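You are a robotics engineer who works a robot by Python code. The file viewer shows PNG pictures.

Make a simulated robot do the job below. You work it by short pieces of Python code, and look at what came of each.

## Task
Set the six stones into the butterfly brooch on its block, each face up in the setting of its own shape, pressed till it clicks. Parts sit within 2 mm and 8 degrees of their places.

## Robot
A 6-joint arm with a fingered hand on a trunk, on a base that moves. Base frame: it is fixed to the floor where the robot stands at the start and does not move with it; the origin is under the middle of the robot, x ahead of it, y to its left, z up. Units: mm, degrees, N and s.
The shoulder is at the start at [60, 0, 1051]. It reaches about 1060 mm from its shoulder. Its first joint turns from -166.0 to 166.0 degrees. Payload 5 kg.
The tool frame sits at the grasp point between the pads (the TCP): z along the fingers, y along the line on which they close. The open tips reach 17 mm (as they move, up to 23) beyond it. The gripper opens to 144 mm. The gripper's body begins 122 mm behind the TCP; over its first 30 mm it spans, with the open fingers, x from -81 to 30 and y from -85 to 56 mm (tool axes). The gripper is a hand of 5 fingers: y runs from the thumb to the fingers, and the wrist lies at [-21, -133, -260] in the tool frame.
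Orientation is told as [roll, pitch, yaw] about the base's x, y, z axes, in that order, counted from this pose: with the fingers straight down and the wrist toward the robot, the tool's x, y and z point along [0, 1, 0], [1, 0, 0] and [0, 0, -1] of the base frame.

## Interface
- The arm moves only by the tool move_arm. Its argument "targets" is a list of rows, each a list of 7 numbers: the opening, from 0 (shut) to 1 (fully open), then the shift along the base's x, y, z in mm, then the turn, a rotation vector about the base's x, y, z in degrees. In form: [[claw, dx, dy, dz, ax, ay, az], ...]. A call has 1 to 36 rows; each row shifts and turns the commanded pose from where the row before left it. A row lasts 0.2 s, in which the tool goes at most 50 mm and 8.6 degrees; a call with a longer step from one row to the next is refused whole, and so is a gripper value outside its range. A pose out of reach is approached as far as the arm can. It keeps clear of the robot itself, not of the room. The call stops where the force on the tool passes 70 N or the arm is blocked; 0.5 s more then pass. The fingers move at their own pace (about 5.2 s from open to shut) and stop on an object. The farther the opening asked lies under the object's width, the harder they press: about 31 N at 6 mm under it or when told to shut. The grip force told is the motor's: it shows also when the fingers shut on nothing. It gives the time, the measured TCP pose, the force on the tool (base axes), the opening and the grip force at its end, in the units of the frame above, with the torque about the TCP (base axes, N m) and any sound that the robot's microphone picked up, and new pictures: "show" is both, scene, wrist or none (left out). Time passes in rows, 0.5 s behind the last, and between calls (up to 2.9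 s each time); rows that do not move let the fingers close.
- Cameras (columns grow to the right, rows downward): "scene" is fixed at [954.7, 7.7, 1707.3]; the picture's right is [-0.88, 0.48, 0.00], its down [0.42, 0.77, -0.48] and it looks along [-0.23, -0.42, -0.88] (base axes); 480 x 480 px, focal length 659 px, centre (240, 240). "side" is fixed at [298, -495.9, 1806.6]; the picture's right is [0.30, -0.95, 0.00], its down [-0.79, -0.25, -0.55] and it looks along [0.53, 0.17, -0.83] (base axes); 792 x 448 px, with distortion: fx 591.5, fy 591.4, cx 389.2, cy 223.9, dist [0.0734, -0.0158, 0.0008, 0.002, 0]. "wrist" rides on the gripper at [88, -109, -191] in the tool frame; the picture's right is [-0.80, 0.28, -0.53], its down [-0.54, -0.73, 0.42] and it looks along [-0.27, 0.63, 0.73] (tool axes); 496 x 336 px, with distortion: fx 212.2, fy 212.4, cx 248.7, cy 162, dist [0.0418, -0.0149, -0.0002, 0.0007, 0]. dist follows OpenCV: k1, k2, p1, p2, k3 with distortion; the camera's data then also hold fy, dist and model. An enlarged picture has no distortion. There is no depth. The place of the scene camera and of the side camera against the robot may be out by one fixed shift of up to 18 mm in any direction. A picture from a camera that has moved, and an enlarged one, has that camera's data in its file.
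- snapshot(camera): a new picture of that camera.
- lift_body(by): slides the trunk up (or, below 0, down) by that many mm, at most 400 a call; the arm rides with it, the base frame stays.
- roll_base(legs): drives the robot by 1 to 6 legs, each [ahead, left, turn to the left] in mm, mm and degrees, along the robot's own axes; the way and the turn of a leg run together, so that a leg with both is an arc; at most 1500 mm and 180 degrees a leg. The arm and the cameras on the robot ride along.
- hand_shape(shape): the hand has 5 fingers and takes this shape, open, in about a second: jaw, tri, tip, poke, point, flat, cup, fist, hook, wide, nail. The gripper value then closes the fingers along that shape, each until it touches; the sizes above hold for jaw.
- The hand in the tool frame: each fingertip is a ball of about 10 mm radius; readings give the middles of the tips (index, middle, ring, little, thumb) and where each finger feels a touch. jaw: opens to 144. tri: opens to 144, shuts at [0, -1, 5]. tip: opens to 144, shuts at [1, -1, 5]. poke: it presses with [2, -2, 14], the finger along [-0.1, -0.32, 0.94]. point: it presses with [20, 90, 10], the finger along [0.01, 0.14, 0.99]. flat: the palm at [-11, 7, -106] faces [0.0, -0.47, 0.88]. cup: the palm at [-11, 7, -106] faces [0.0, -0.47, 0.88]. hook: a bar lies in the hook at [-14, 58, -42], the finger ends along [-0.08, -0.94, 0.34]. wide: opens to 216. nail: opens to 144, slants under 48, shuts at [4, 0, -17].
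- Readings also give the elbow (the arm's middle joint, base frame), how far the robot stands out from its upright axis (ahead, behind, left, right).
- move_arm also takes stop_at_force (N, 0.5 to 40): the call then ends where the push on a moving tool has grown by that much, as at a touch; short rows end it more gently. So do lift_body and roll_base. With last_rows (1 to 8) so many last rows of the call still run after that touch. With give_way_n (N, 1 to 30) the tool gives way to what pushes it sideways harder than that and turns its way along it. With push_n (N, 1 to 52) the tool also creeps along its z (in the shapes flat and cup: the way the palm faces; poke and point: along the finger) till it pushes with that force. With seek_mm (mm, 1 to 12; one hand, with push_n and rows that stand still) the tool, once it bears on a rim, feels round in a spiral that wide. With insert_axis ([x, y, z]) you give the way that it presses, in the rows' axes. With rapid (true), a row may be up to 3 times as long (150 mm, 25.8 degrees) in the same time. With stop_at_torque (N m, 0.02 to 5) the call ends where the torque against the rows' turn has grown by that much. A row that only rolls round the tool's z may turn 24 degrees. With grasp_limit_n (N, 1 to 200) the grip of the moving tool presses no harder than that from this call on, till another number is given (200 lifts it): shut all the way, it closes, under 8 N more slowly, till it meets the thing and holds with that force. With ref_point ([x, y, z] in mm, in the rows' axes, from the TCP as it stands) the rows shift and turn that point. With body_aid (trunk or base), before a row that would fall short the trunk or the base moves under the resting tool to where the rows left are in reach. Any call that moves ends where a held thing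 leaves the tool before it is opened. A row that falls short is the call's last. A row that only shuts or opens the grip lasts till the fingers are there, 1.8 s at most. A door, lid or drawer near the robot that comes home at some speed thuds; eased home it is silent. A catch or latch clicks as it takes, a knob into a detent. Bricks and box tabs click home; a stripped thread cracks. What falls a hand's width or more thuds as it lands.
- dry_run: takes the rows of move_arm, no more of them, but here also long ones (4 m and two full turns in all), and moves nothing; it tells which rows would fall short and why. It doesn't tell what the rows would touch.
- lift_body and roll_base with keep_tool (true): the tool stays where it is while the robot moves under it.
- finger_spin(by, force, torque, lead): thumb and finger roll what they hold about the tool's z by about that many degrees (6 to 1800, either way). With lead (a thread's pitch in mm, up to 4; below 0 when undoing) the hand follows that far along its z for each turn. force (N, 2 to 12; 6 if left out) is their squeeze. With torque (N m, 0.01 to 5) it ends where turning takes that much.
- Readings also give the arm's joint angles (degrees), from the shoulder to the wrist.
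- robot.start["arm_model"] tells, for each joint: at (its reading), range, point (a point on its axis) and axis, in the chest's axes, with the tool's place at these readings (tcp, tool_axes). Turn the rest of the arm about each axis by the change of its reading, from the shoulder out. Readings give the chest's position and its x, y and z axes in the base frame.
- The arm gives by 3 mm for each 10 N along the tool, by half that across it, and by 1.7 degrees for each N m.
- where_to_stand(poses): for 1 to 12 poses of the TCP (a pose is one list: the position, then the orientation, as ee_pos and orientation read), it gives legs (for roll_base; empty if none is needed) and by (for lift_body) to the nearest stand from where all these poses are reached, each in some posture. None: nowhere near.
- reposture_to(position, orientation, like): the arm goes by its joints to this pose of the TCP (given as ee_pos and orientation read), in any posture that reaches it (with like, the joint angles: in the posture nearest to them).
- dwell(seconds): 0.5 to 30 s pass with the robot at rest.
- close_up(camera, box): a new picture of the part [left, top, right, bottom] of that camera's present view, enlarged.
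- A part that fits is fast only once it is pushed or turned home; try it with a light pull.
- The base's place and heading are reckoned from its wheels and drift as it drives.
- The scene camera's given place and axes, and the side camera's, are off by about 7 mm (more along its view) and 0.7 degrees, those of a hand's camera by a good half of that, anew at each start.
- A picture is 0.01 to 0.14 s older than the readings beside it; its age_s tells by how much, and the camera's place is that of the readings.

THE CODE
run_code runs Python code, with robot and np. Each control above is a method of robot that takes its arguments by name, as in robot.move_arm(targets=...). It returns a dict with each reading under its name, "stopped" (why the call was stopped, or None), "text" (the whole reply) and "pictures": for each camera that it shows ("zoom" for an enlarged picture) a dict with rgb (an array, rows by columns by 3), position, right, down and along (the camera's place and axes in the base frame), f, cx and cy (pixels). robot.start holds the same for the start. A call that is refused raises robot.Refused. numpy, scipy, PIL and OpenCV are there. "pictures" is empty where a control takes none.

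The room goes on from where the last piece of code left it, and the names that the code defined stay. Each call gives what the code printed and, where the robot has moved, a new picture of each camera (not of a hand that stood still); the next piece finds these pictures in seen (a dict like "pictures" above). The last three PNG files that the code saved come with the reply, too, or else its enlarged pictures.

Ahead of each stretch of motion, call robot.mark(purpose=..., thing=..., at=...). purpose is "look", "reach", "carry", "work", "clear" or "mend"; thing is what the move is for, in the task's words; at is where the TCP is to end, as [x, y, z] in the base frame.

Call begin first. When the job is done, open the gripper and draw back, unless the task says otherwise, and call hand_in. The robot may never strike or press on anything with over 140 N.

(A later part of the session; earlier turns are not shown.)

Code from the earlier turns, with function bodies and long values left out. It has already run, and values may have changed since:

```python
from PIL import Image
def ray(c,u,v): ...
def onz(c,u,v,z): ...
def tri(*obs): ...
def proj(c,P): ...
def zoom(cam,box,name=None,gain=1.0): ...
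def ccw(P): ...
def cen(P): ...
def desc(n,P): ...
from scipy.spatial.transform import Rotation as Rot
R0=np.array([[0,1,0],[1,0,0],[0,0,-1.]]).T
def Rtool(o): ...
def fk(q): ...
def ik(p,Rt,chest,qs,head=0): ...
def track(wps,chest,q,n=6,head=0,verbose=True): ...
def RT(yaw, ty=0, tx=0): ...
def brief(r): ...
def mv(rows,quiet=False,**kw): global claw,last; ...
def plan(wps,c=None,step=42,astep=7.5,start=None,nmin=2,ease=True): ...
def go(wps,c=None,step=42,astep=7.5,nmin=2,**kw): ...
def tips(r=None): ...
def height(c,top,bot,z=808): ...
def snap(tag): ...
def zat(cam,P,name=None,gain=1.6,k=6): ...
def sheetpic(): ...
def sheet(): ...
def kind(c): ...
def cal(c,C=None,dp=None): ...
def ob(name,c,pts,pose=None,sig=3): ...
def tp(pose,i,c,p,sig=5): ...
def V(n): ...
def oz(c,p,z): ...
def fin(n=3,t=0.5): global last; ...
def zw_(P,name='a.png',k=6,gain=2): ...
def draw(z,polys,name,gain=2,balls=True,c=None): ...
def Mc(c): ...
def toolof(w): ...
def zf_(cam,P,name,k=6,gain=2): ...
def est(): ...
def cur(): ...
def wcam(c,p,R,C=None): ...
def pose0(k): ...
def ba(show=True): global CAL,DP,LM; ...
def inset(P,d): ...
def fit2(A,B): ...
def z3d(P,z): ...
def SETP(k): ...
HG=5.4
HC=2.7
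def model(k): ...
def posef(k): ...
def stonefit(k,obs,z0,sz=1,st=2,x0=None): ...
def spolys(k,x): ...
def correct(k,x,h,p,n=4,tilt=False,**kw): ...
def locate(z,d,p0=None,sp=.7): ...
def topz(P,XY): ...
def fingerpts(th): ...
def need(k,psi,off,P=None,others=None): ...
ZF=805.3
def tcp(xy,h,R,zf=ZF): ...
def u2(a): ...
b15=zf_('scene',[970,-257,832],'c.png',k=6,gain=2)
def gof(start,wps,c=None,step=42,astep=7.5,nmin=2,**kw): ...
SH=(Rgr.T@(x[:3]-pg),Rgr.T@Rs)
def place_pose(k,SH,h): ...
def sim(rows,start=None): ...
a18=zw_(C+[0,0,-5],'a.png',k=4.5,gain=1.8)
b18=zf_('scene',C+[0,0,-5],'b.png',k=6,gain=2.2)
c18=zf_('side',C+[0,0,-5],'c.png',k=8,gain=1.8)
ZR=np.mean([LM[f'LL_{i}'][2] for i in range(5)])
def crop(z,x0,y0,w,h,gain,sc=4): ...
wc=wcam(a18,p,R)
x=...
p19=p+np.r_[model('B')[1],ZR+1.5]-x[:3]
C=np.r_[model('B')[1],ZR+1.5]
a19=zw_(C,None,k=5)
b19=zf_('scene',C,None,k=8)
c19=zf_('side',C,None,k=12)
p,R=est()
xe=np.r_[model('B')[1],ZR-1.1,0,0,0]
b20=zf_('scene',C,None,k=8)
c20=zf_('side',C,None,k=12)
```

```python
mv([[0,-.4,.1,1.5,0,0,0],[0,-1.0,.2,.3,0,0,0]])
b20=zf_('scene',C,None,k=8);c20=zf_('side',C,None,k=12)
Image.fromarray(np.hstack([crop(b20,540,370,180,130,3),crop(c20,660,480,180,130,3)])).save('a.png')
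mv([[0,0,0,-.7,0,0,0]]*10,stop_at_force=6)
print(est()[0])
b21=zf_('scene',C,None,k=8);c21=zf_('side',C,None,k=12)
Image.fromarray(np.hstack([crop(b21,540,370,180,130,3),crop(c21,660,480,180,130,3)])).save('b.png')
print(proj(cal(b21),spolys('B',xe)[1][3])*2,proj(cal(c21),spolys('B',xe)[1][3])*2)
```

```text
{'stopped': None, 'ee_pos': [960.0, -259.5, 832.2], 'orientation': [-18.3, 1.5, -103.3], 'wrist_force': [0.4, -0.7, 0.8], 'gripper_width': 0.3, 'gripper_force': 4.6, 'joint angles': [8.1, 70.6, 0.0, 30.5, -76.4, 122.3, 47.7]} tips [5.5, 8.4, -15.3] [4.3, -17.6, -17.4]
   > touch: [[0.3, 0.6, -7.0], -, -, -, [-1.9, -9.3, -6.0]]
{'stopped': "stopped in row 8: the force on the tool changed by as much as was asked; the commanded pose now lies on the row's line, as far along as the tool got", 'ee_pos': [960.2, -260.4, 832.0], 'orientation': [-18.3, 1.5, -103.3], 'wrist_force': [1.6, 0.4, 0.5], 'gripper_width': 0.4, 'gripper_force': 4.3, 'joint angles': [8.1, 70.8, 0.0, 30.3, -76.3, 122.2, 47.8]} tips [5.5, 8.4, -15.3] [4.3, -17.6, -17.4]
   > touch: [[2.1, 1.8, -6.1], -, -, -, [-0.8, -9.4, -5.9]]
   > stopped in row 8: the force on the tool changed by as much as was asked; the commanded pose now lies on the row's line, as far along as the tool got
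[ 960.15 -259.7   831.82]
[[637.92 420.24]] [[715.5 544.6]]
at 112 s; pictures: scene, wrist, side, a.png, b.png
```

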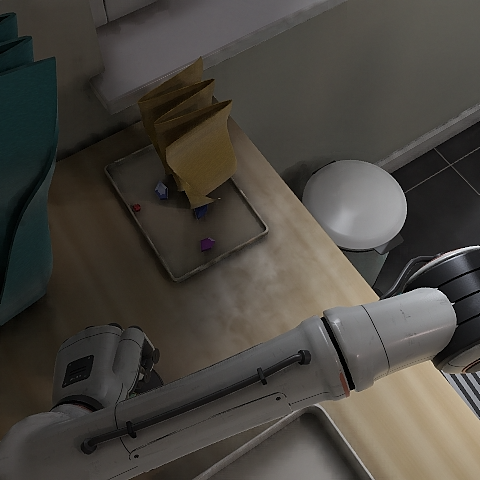

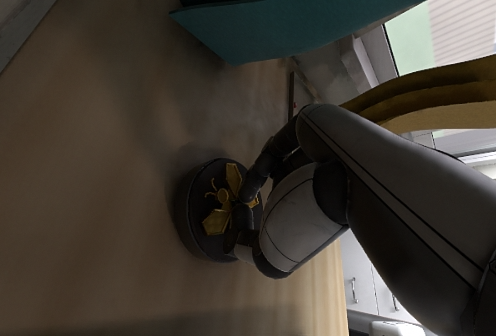

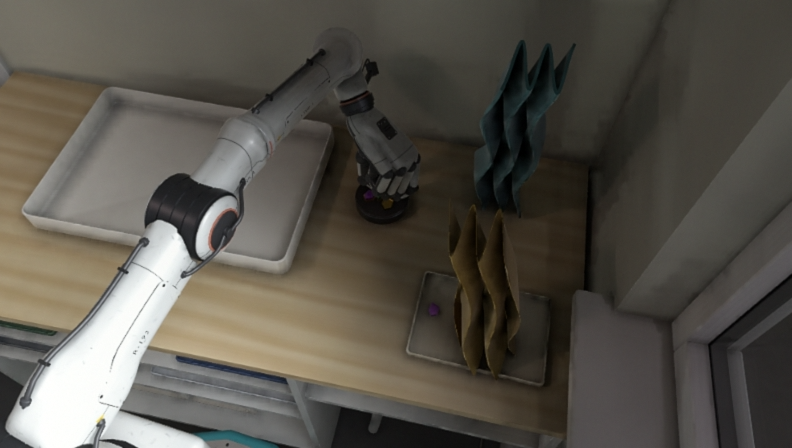

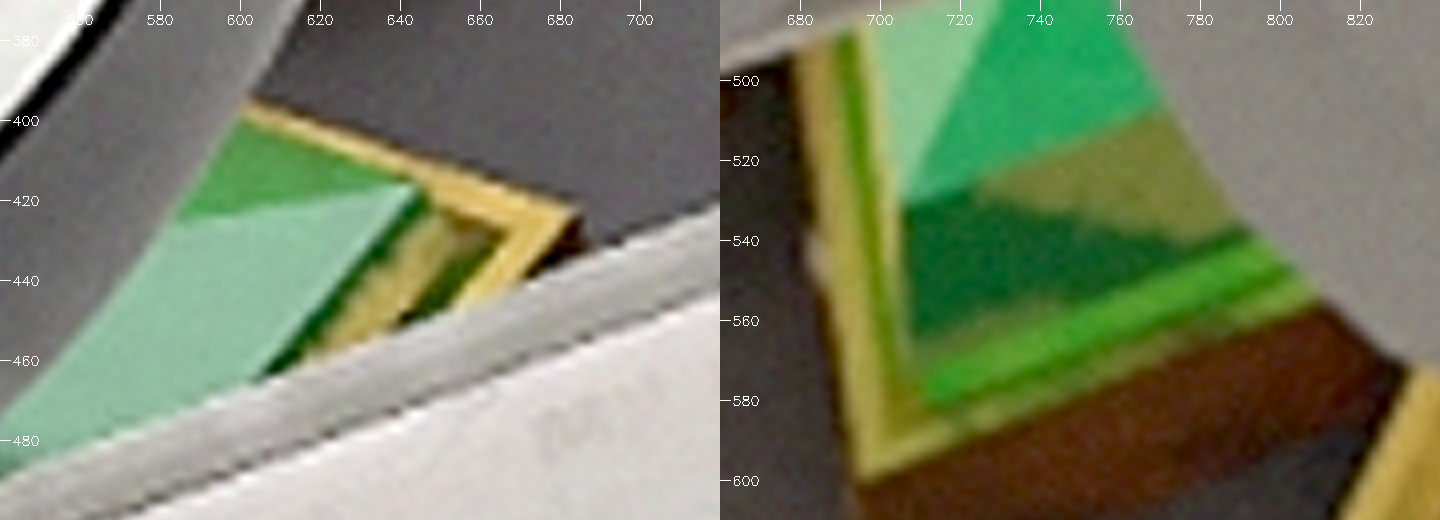

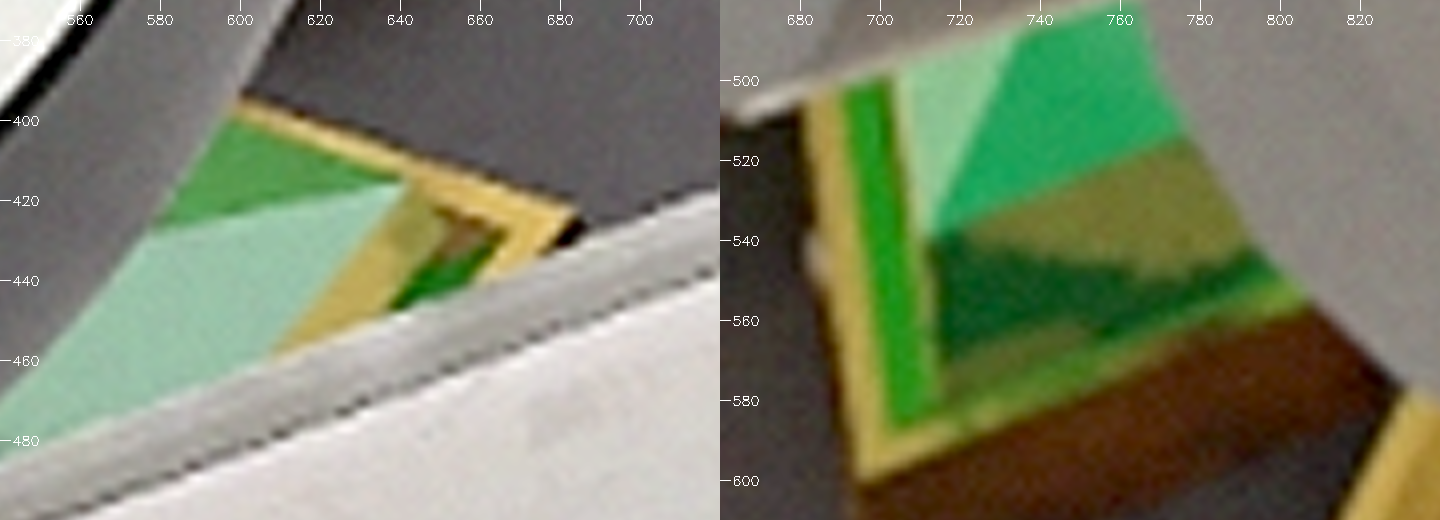

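```python
c=12/144
mv([[c,.3,0,0,0,0,0],[c,0,0,0,0,0,0]])
p,R=est();Rp=RT(-101,4);NC=np.array([4.0,0,-6.0]);Pp=tcp(model('B')[1],HG+HC+4,Rp,ZR-1.1)
gof((p,R),[(p+[0,0,6],R),(Pp,Rp)],step=6,astep=5)
b21=zf_('scene',C,None,k=8);c21=zf_('side',C,None,k=12);a21=zw_(C,None,k=5)
draw(a21,spolys('B',xe)[1:2]+[SETP('LU')],'a.png',c=wcam(a21,*est()),balls=False,gain=3);draw(b21,spolys('B',xe)[1:2],'b.png',balls=False,gain=2.2);draw(c21,spolys('B',xe)[1:2],'c.png',balls=False,gain=1.8)
```

```text
{'stopped': None, 'ee_pos': [960.6, -260.2, 831.8], 'orientation': [-18.3, 1.5, -103.3], 'wrist_force': [-0.9, 0.4, 0.4], 'gripper_width': 12.6, 'gripper_force': 0.0, 'joint angles': [8.1, 71.0, 0.0, 29.9, -76.5, 122.5, 47.5]} tips [3.4, 17.0, -14.8] [3.0, -18.1, -18.1]
{'stopped': None, 'ee_pos': [960.9, -255.8, 838.6], 'orientation': [-4.1, 0.0, -100.7], 'wrist_force': [0.7, 0.2, -0.6], 'gripper_width': 12.5, 'gripper_force': 0.2, 'joint angles': [6.7, 51.4, 0.0, 63.9, -64.6, 90.0, 79.8]} tips [3.4, 17.0, -14.8] [3.0, -18.1, -18.1]
at 115 s; pictures: scene, wrist, side, a.png, b.png, c.png
```

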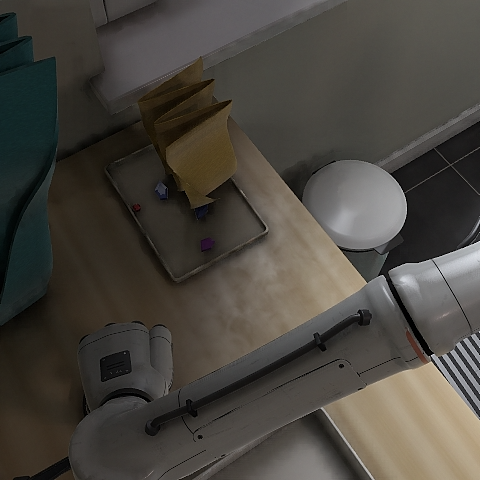

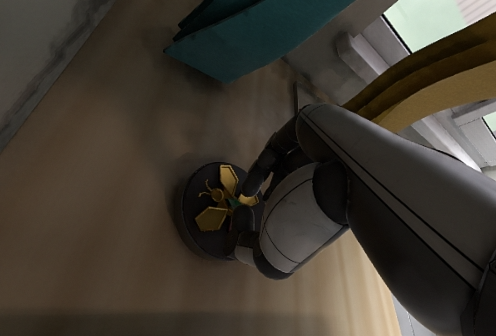

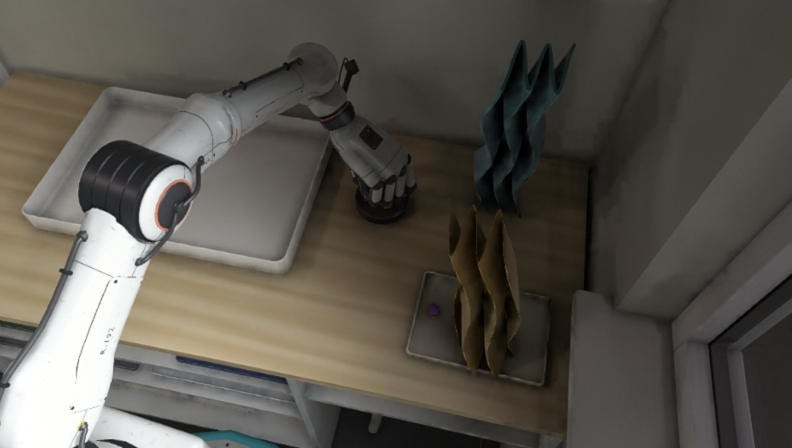

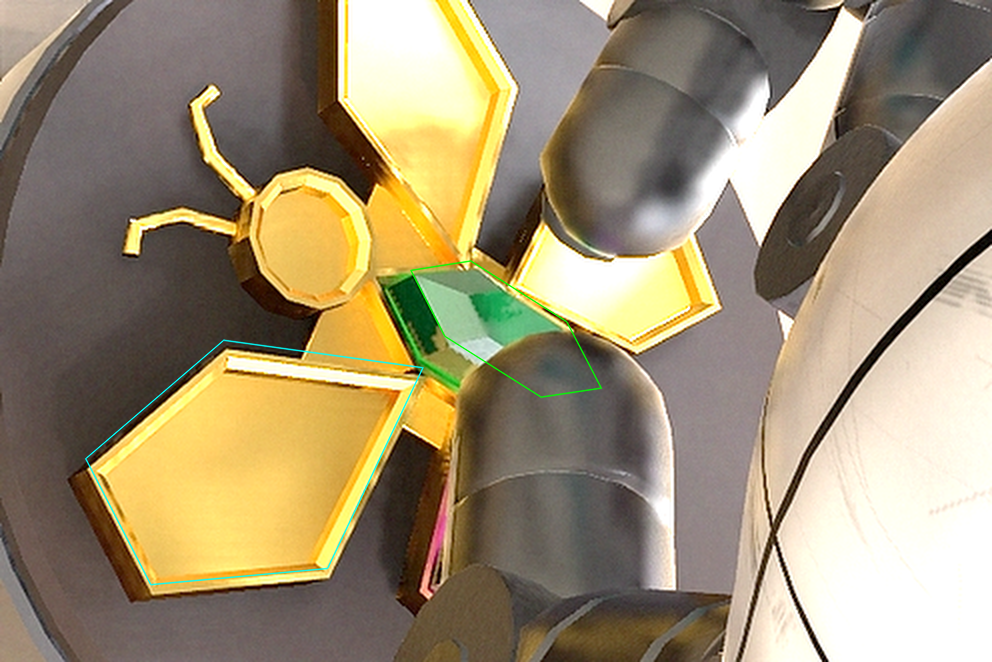

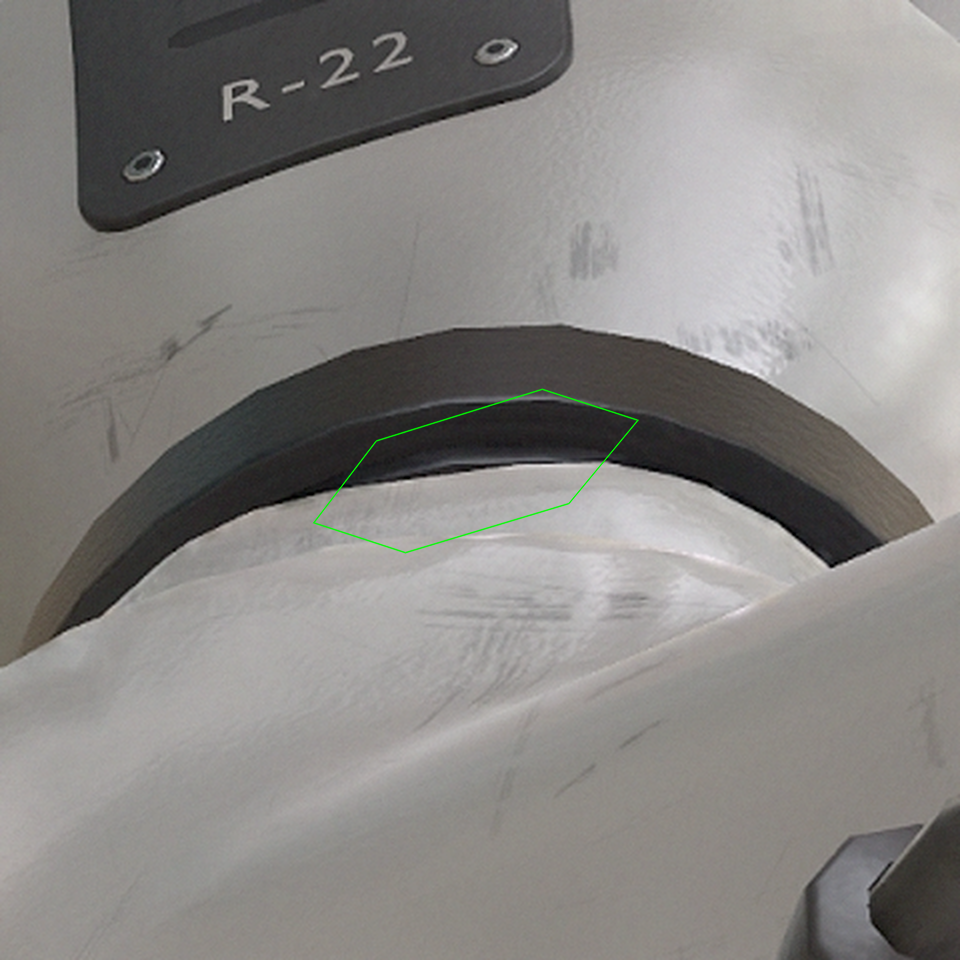

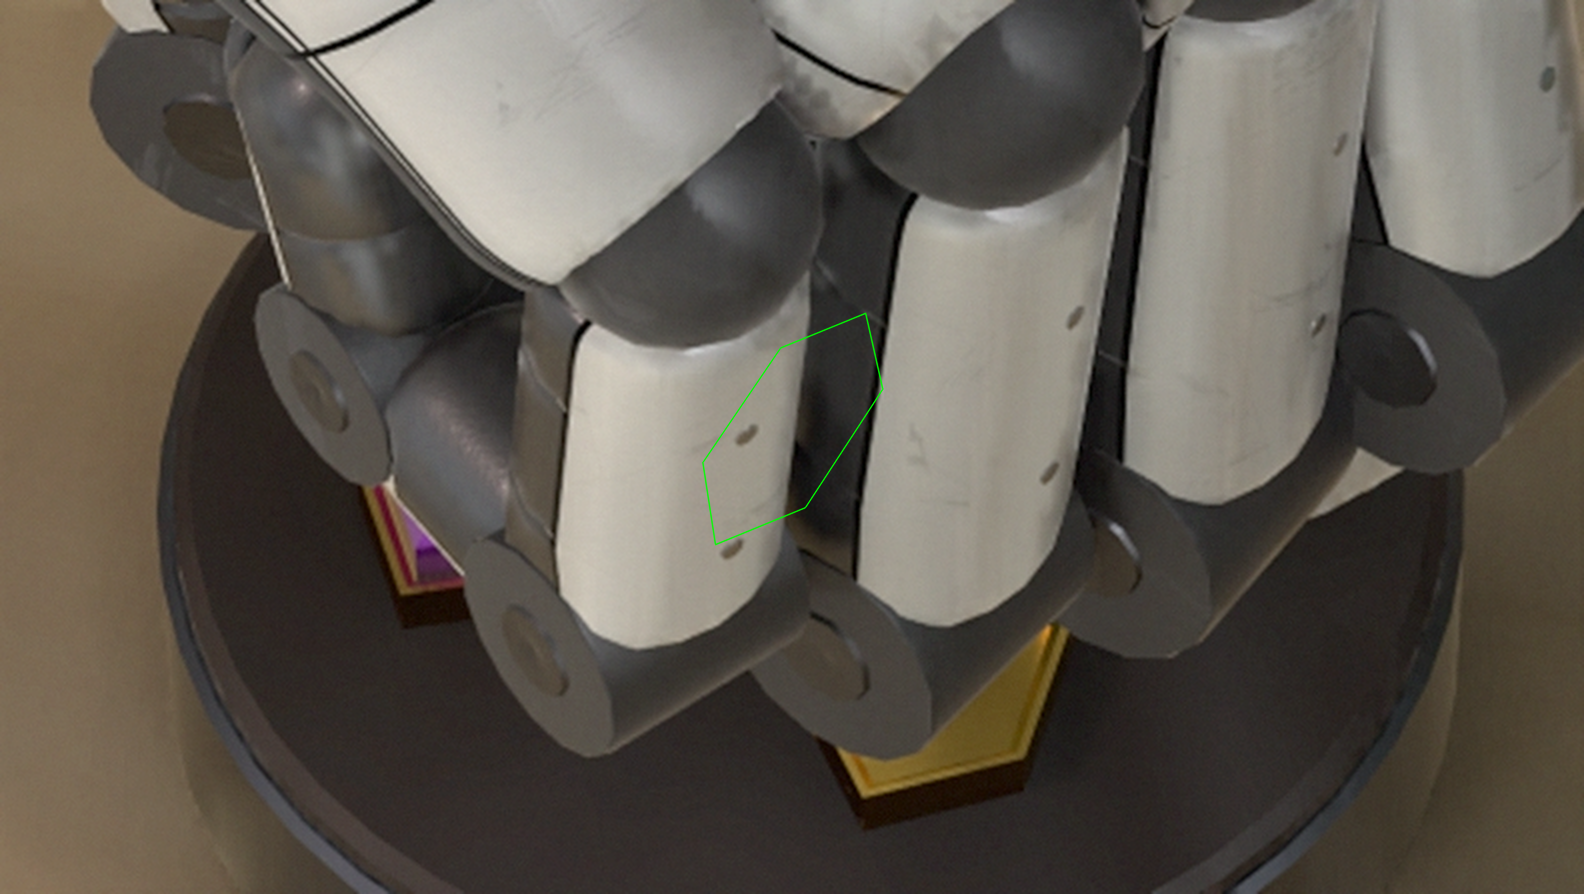

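```python
p,R=est();rv=np.degrees(Rot.from_matrix(RT(-101,1)@R.T).as_rotvec())
mv([[0,.3,0,0,*(rv/3)]]*3,grasp_limit_n=8)
mv([[0,0,0,-1.2,0,0,0]]*11,stop_at_force=9)
print(est()[0])
```

```text
{'stopped': None, 'ee_pos': [961.7, -256.7, 837.4], 'orientation': [-1.2, 0.0, -100.8], 'wrist_force': [-0.5, 0.3, 0.1], 'gripper_width': 0.2, 'gripper_force': 2.5, 'joint angles': [6.5, 49.1, 0.0, 68.2, -63.9, 85.3, 85.1]} tips [5.1, 7.7, -15.3] [2.2, -10.7, -18.1]
{'stopped': "stopped in row 10: the force on the tool changed by as much as was asked; the commanded pose now lies on the row's line, as far along as the tool got", 'ee_pos': [960.3, -257.0, 831.6], 'orientation': [-0.7, -0.2, -100.8], 'wrist_force': [0.0, -0.6, 3.6], 'gripper_width': 0.2, 'gripper_force': 8.1, 'joint angles': [6.6, 49.4, 0.0, 68.6, -63.9, 84.3, 86.1]} tips [6.1, 6.5, -16.1] [2.3, -10.0, -17.6]
   > heard: snap
   > stopped in row 10: the force on the tool changed by as much as was asked; the commanded pose now lies on the row's line, as far along as the tool got
[ 961.83 -256.67  832.18]
at 118 s; pictures: scene, wrist, side
```

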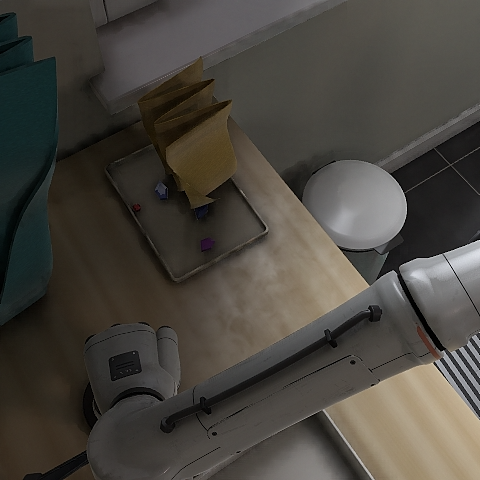

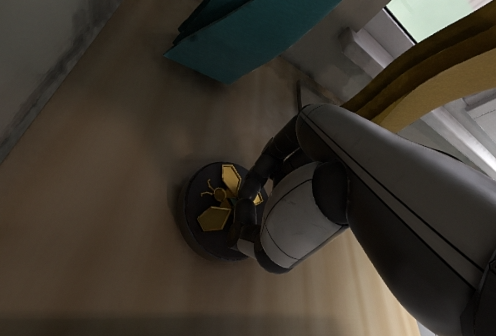

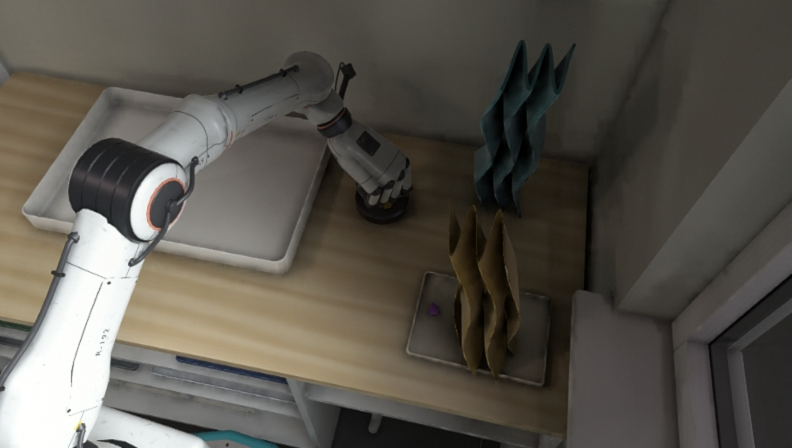

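```python
c=12/144
mv([[0,0,0,2.5,0,0,0],[c,2.5,-.5,.5,0,0,0],[c,2.5,-.5,0,0,0,0]])
mv([[c,0,0,-1.5,0,0,0]]*4,stop_at_force=2)
mv([[0]*7]*2,grasp_limit_n=5)
mv([[0,0,0,1,0,0,0]]*3+[[0]*7]*2)
a22=zw_(C,'a.png',k=5,gain=3);print(est()[0])
```

```text
{'stopped': None, 'ee_pos': [966.9, -257.1, 833.7], 'orientation': [-0.9, -0.2, -100.7], 'wrist_force': [0.8, 0.3, 0.1], 'gripper_width': 13.5, 'gripper_force': 0.0, 'joint angles': [6.6, 50.3, 0.0, 66.7, -64.0, 85.5, 84.9]} tips [4.1, 18.3, -15.5] [3.3, -19.4, -17.9]
{'stopped': None, 'ee_pos': [965.9, -257.0, 827.4], 'orientation': [-0.8, -0.2, -100.7], 'wrist_force': [0.1, 0.6, -1.1], 'gripper_width': 14.6, 'gripper_force': 0.1, 'joint angles': [6.5, 50.6, 0.0, 67.1, -63.9, 84.8, 85.6]} tips [4.1, 18.3, -15.5] [3.0, -17.6, -18.0]
{'stopped': None, 'ee_pos': [965.9, -257.3, 827.3], 'orientation': [-0.8, -0.2, -100.7], 'wrist_force': [0.2, -0.5, -0.4], 'gripper_width': 4.8, 'gripper_force': 2.7, 'joint angles': [6.6, 50.6, 0.0, 67.1, -63.9, 84.8, 85.6]} tips [5.6, 12.2, -15.9] [3.3, -12.6, -17.9]
   > mean force: [-0.01, -0.15, -0.19]
   > touch: [[-2.4, 4.5, -7.1], -, -, -, [-2.7, -7.4, -7.4]]
{'stopped': 'stopped in row 5: the held thing left the tool; the commanded pose is now the measured one', 'ee_pos': [966.3, -256.5, 829.9], 'orientation': [-0.8, -0.2, -100.7], 'wrist_force': [-0.7, -1.4, 1.9], 'gripper_width': 1.6, 'gripper_force': 0.0, 'joint angles': [6.5, 50.2, 0.0, 67.1, -64.0, 85.1, 85.3]} tips [5.4, 11.1, -15.2] [2.9, -11.9, -18.5]
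   > mean force: [0.65, -0.24, 0.32]
   > touch: [[2.6, 4.7, -6.0], -, -, -, -]
   > stopped in row 5: the held thing left the tool; the commanded pose is now the measured one
[ 966.7  -256.06  830.65]
at 123 s; pictures: scene, wrist, side, a.png
```

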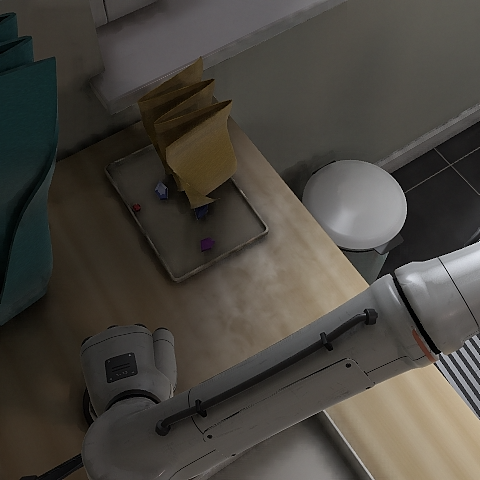

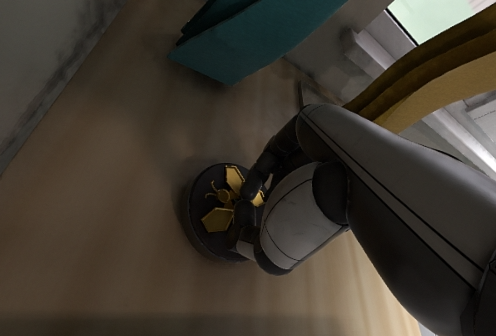

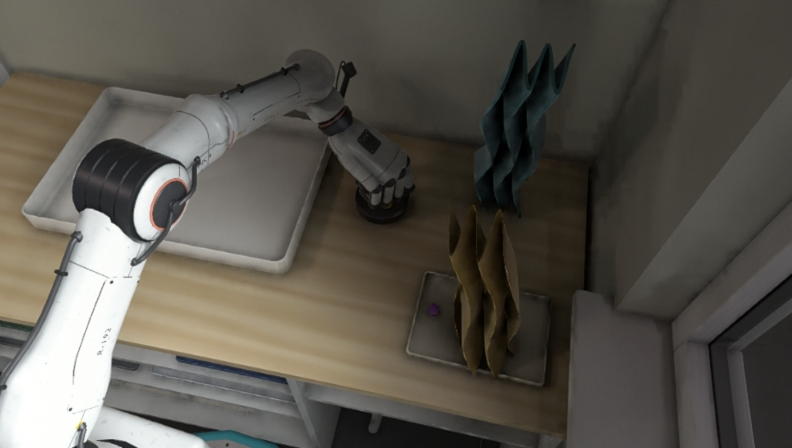

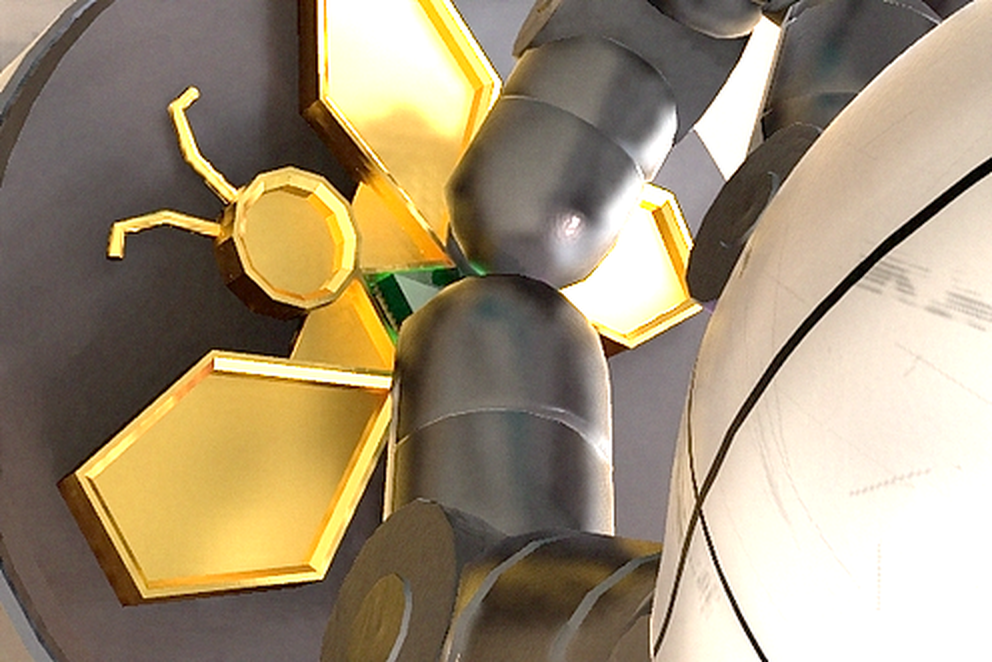

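```python
def RTT(psi,ty,tx): return Rot.from_rotvec(np.r_[u2(psi+90),0]*np.radians(tx)).as_matrix()@RT(psi,ty)
NC=np.array([3.6,-0.3,-6.0])
P2=ccw(V('p2'));desc('p2',P2);psi=-92
Rg=RTT(psi,0,3.5);gxy=cen(P2)-2.5*u2(psi+90)+1.5*u2(psi);P=tcp(gxy,3,Rg);print(P)
p,R=est();c=20/144
robot.mark(purpose='clear',thing='green stone (body)',at=list(p+[0,0,20]))
mv([[c,0,0,6,0,0,0],[c,-4,-4,14,0,0,0]],quiet=True)
robot.mark(purpose='reach',thing='purple stone (right lower wing)',at=list(P))
gof((p+[-4,-4,20],R),[([870,-340,865],RT(-96)),(P+[5,3,32],Rg),(P+[0,0,14],Rg)],c=c)
a23=zw_(V('p2').mean(0),None,k=6);draw(a23,[V('p2')],'a.png',c=wcam(a23,*est()))
b23=zf_('scene',[970,-257,832],'b.png',k=6,gain=2);print(est()[0])
```

```text
p2 cen [ 763.06 -424.92] len [16.23 13.18 11.4  14.21 17.6 ] dir [ 172.39 -142.51  -60.09   -2.13   67.73]
[ 756.91 -426.14  802.29]
{'stopped': None, 'ee_pos': [756.7, -427.8, 819.5], 'orientation': [0.0, 3.4, -92.1], 'wrist_force': [0.7, 0.3, -0.2], 'gripper_width': 18.6, 'gripper_force': 0.1, 'joint angles': [30.8, 26.9, 0.0, 107.9, -62.1, 45.8, 87.8]} tips [4.5, 20.3, -16.3] [2.7, -20.6, -17.9]
[ 756.63 -426.93  819.52]
at 127 s; pictures: scene, wrist, side, a.png, b.png
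```

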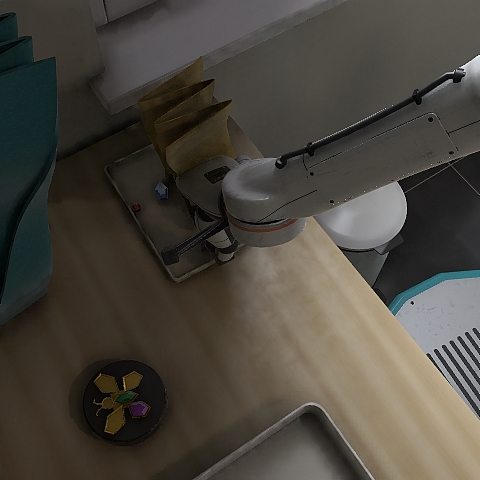

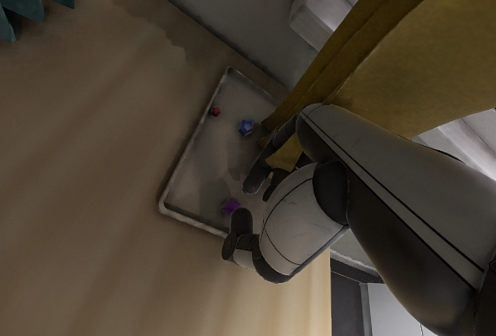

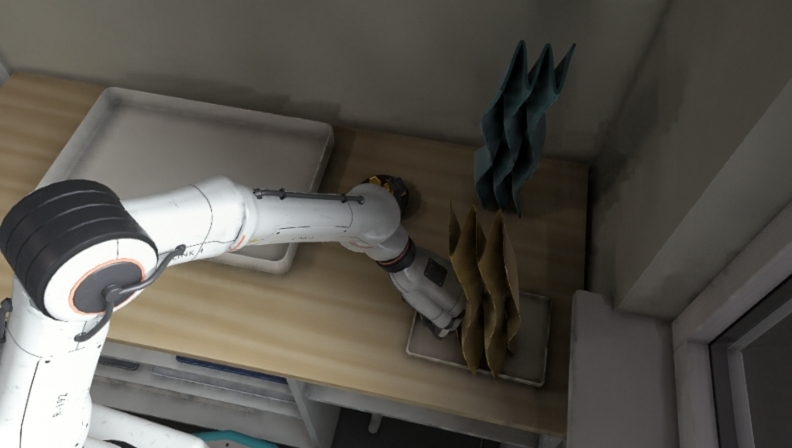

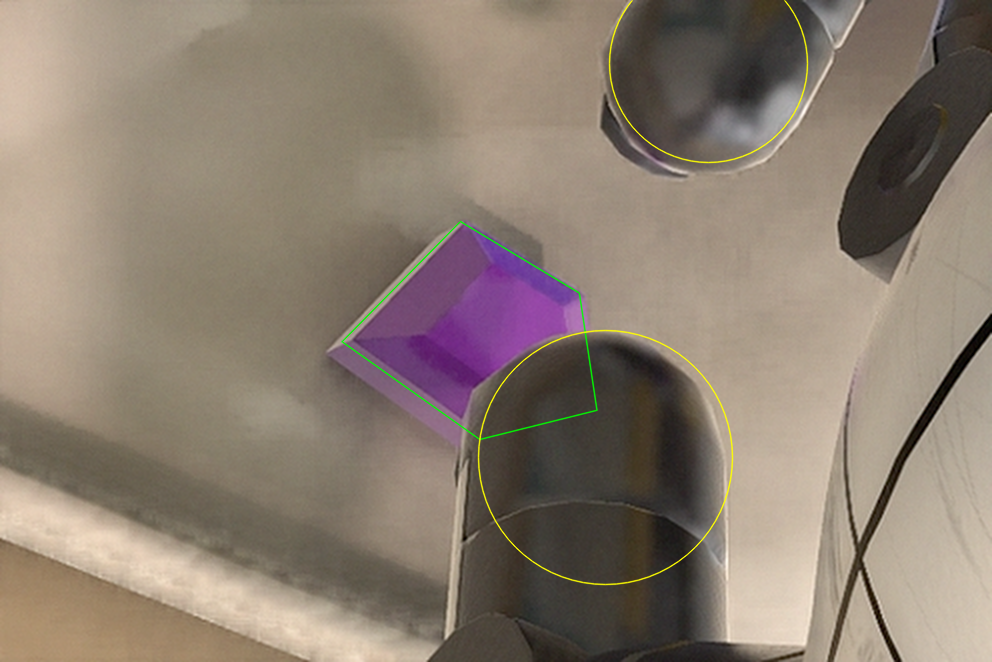

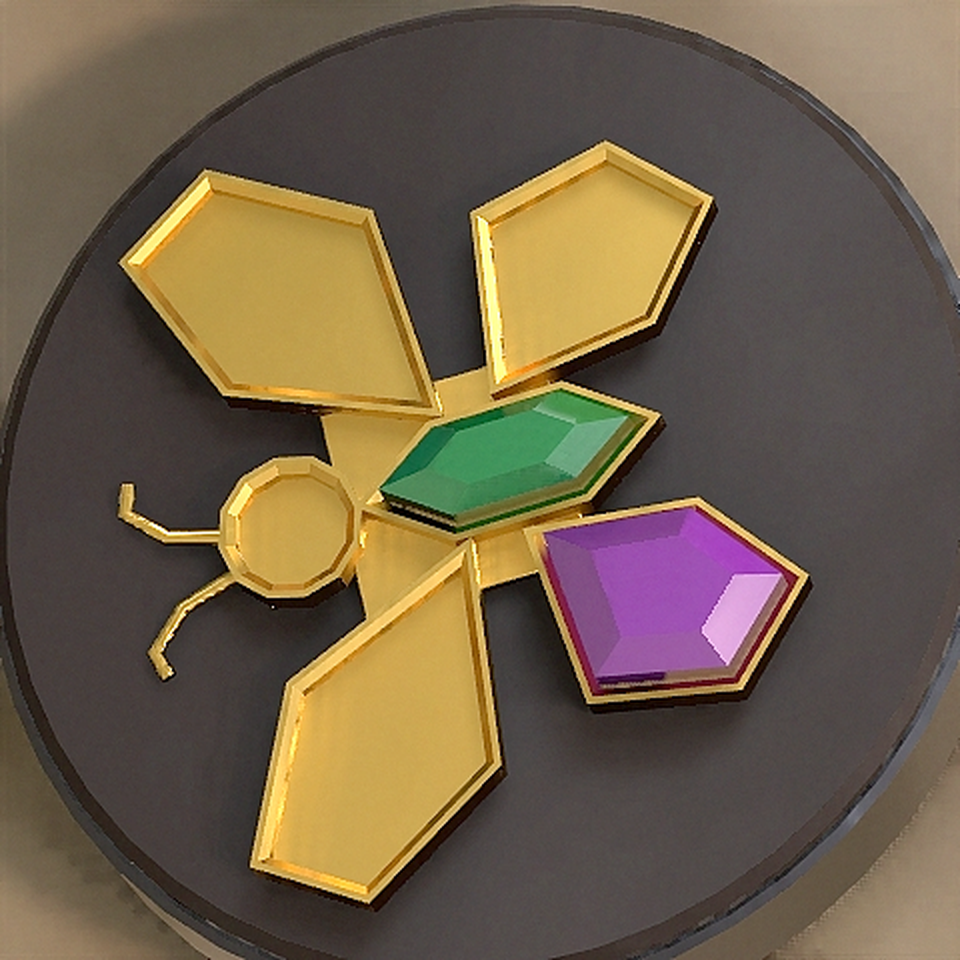

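```python
p,R=locate(a23,dict(p2_0=(353,339),p2_4=(463,221),p2_3=(582,294)),sp=1.)
gof((p,R),[(P+[0,0,4],Rg),(P,Rg)],step=3.5,stop_at_force=2.5)
print(est()[0],P)
mv([[0]*7]*4,grasp_limit_n=5)
a24=zw_(V('p2').mean(0),'a.png',k=6)
```

```text
tool [ 757.22 -426.46  819.81] shift [ 0.59  0.47  0.29 -0.02  0.01  0.  ] res [-4.98  1.71  2.75 -0.08  2.23 -1.77]
{'stopped': "stopped in row 6: the force on the tool changed by as much as was asked; the commanded pose now lies on the row's line, as far along as the tool got", 'ee_pos': [756.8, -426.4, 801.5], 'orientation': [0.0, 3.5, -92.1], 'wrist_force': [-0.1, -0.5, 0.6], 'gripper_width': 19.1, 'gripper_force': 0.1, 'joint angles': [30.8, 28.6, 0.0, 108.2, -63.5, 44.3, 90.6]} tips [4.5, 20.3, -16.3] [2.7, -20.6, -17.9]
   > touch: [-, -, -, -, [1.9, -30.1, -8.5]]
   > stopped in row 6: the force on the tool changed by as much as was asked; the commanded pose now lies on the row's line, as far along as the tool got
[ 757.11 -426.    801.8 ] [ 756.91 -426.14  802.29]
{'stopped': None, 'ee_pos': [756.8, -426.4, 801.7], 'orientation': [-0.2, 3.4, -92.1], 'wrist_force': [0.4, 0.2, 0.6], 'gripper_width': 9.7, 'gripper_force': 4.5, 'joint angles': [30.8, 28.6, 0.0, 108.2, -63.6, 44.3, 90.7]} tips [4.1, 15.6, -14.7] [3.2, -16.2, -18.2]
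   > mean force: [0.14, 0.1, 0.51]
   > touch: [[0.9, 8.5, -7.0], -, -, -, [2.3, -8.9, -8.5]]
at 131 s; pictures: scene, wrist, side, a.png
```

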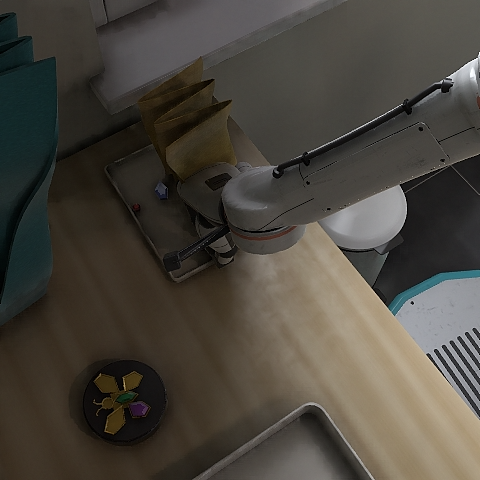

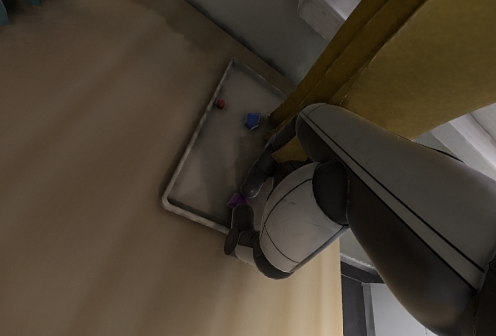

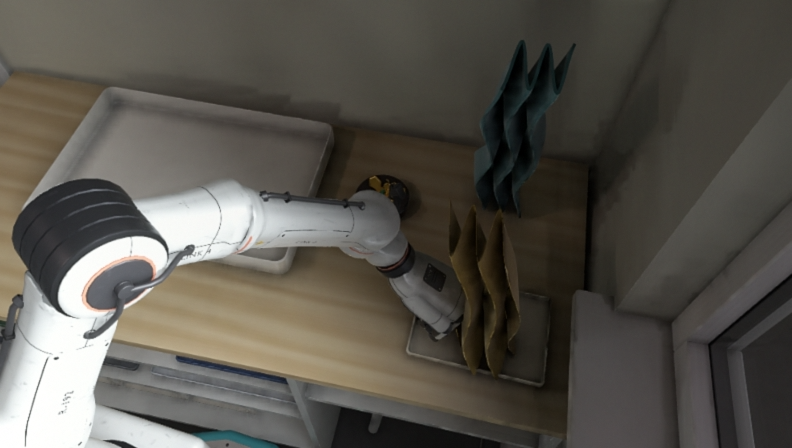

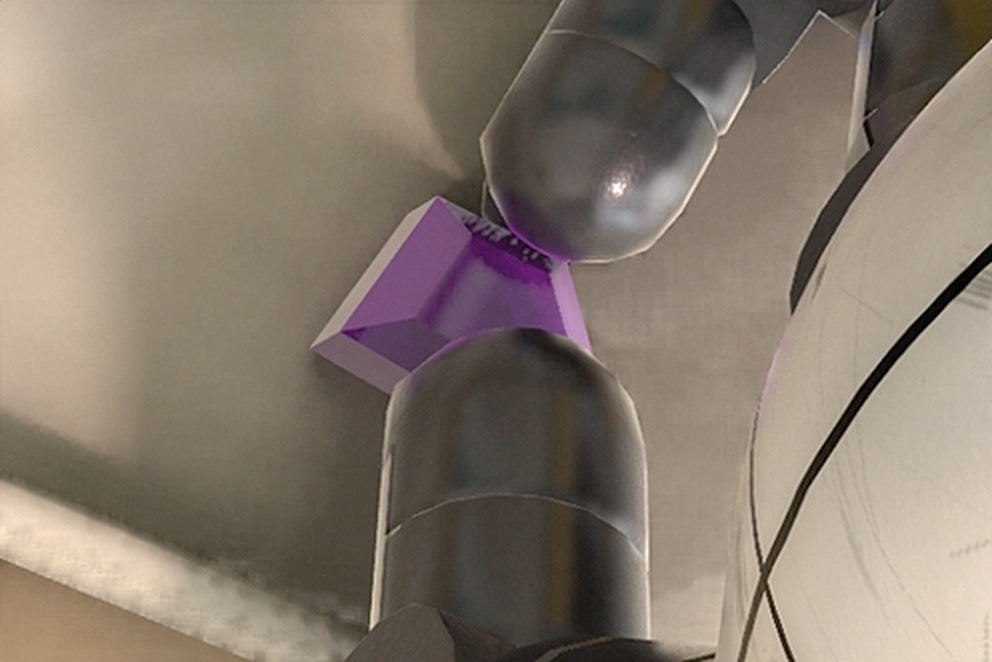

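```python
def inhand(k,z,d,xy,th0,pg=None):
    p,R=est();p=p if pg is None else pg
    x=stonefit(k,[(wcam(z,p,R),d)],ZF,sz=.2,st=1,x0=np.r_[xy[:2],ZF,0,0,th0])
    Rs=Rot.from_euler('z',x[5],degrees=True).as_matrix();return (R.T@(x[:3]-p),R.T@Rs),p,R
SH,pg,Rgr=inhand('RL',a24,dict(b0=(310,348),t0=(340,331),t4=(439,195),t3=(569,262),b4=(411,212)),cen(P2),-5)
PB,RB=place_pose('RL',SH,7);print(SH[0],PB,Rot.from_matrix(RB@R0.T).as_euler('xyz',degrees=True))
robot.mark(purpose='carry',thing='purple stone (right lower wing)',at=list(PB-[0,0,8]))
gof((pg,Rgr),[(pg+[0,0,25],Rgr),((pg+PB)/2*[1,1,0]+[0,0,868],RB),(PB+[-6,-5,18],RB),(PB,RB)],c=0,step=28)
p,R=est();C=p+R@SH[0];print(p)
a25=zw_(C+[8,0,-3],'a.png',k=4.5,gain=2);b25=zf_('scene',C,'b.png',k=8,gain=2.2);c25=zf_('side',C,'c.png',k=10,gain=1.8)
```

```text
stone [ 763.83 -426.1   805.3     0.54   -0.19    0.88] off [-186.37 -151.62] height over rim -27.72 rms 0.33 sd [0.16 0.17 0.2  0.78 0.84 0.56]
[ 6.69 -0.37 -3.25] [ 943.51 -274.31  836.77] [ -0.12   3.45 -92.99]
{'stopped': None, 'ee_pos': [943.7, -274.3, 835.4], 'orientation': [0.0, 3.4, -92.8], 'wrist_force': [-0.1, 0.3, 0.0], 'gripper_width': 9.4, 'gripper_force': 5.1, 'joint angles': [10.0, 42.4, 0.0, 79.0, -58.8, 71.1, 83.8]} tips [4.1, 15.6, -14.7] [3.5, -17.4, -18.1]
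   > touch: [[-0.5, 9.0, -7.1], -, -, -, [3.2, -9.1, -6.9]]
[ 943.43 -273.85  835.78]
at 134 s; pictures: scene, wrist, side, a.png, b.png, c.png
```

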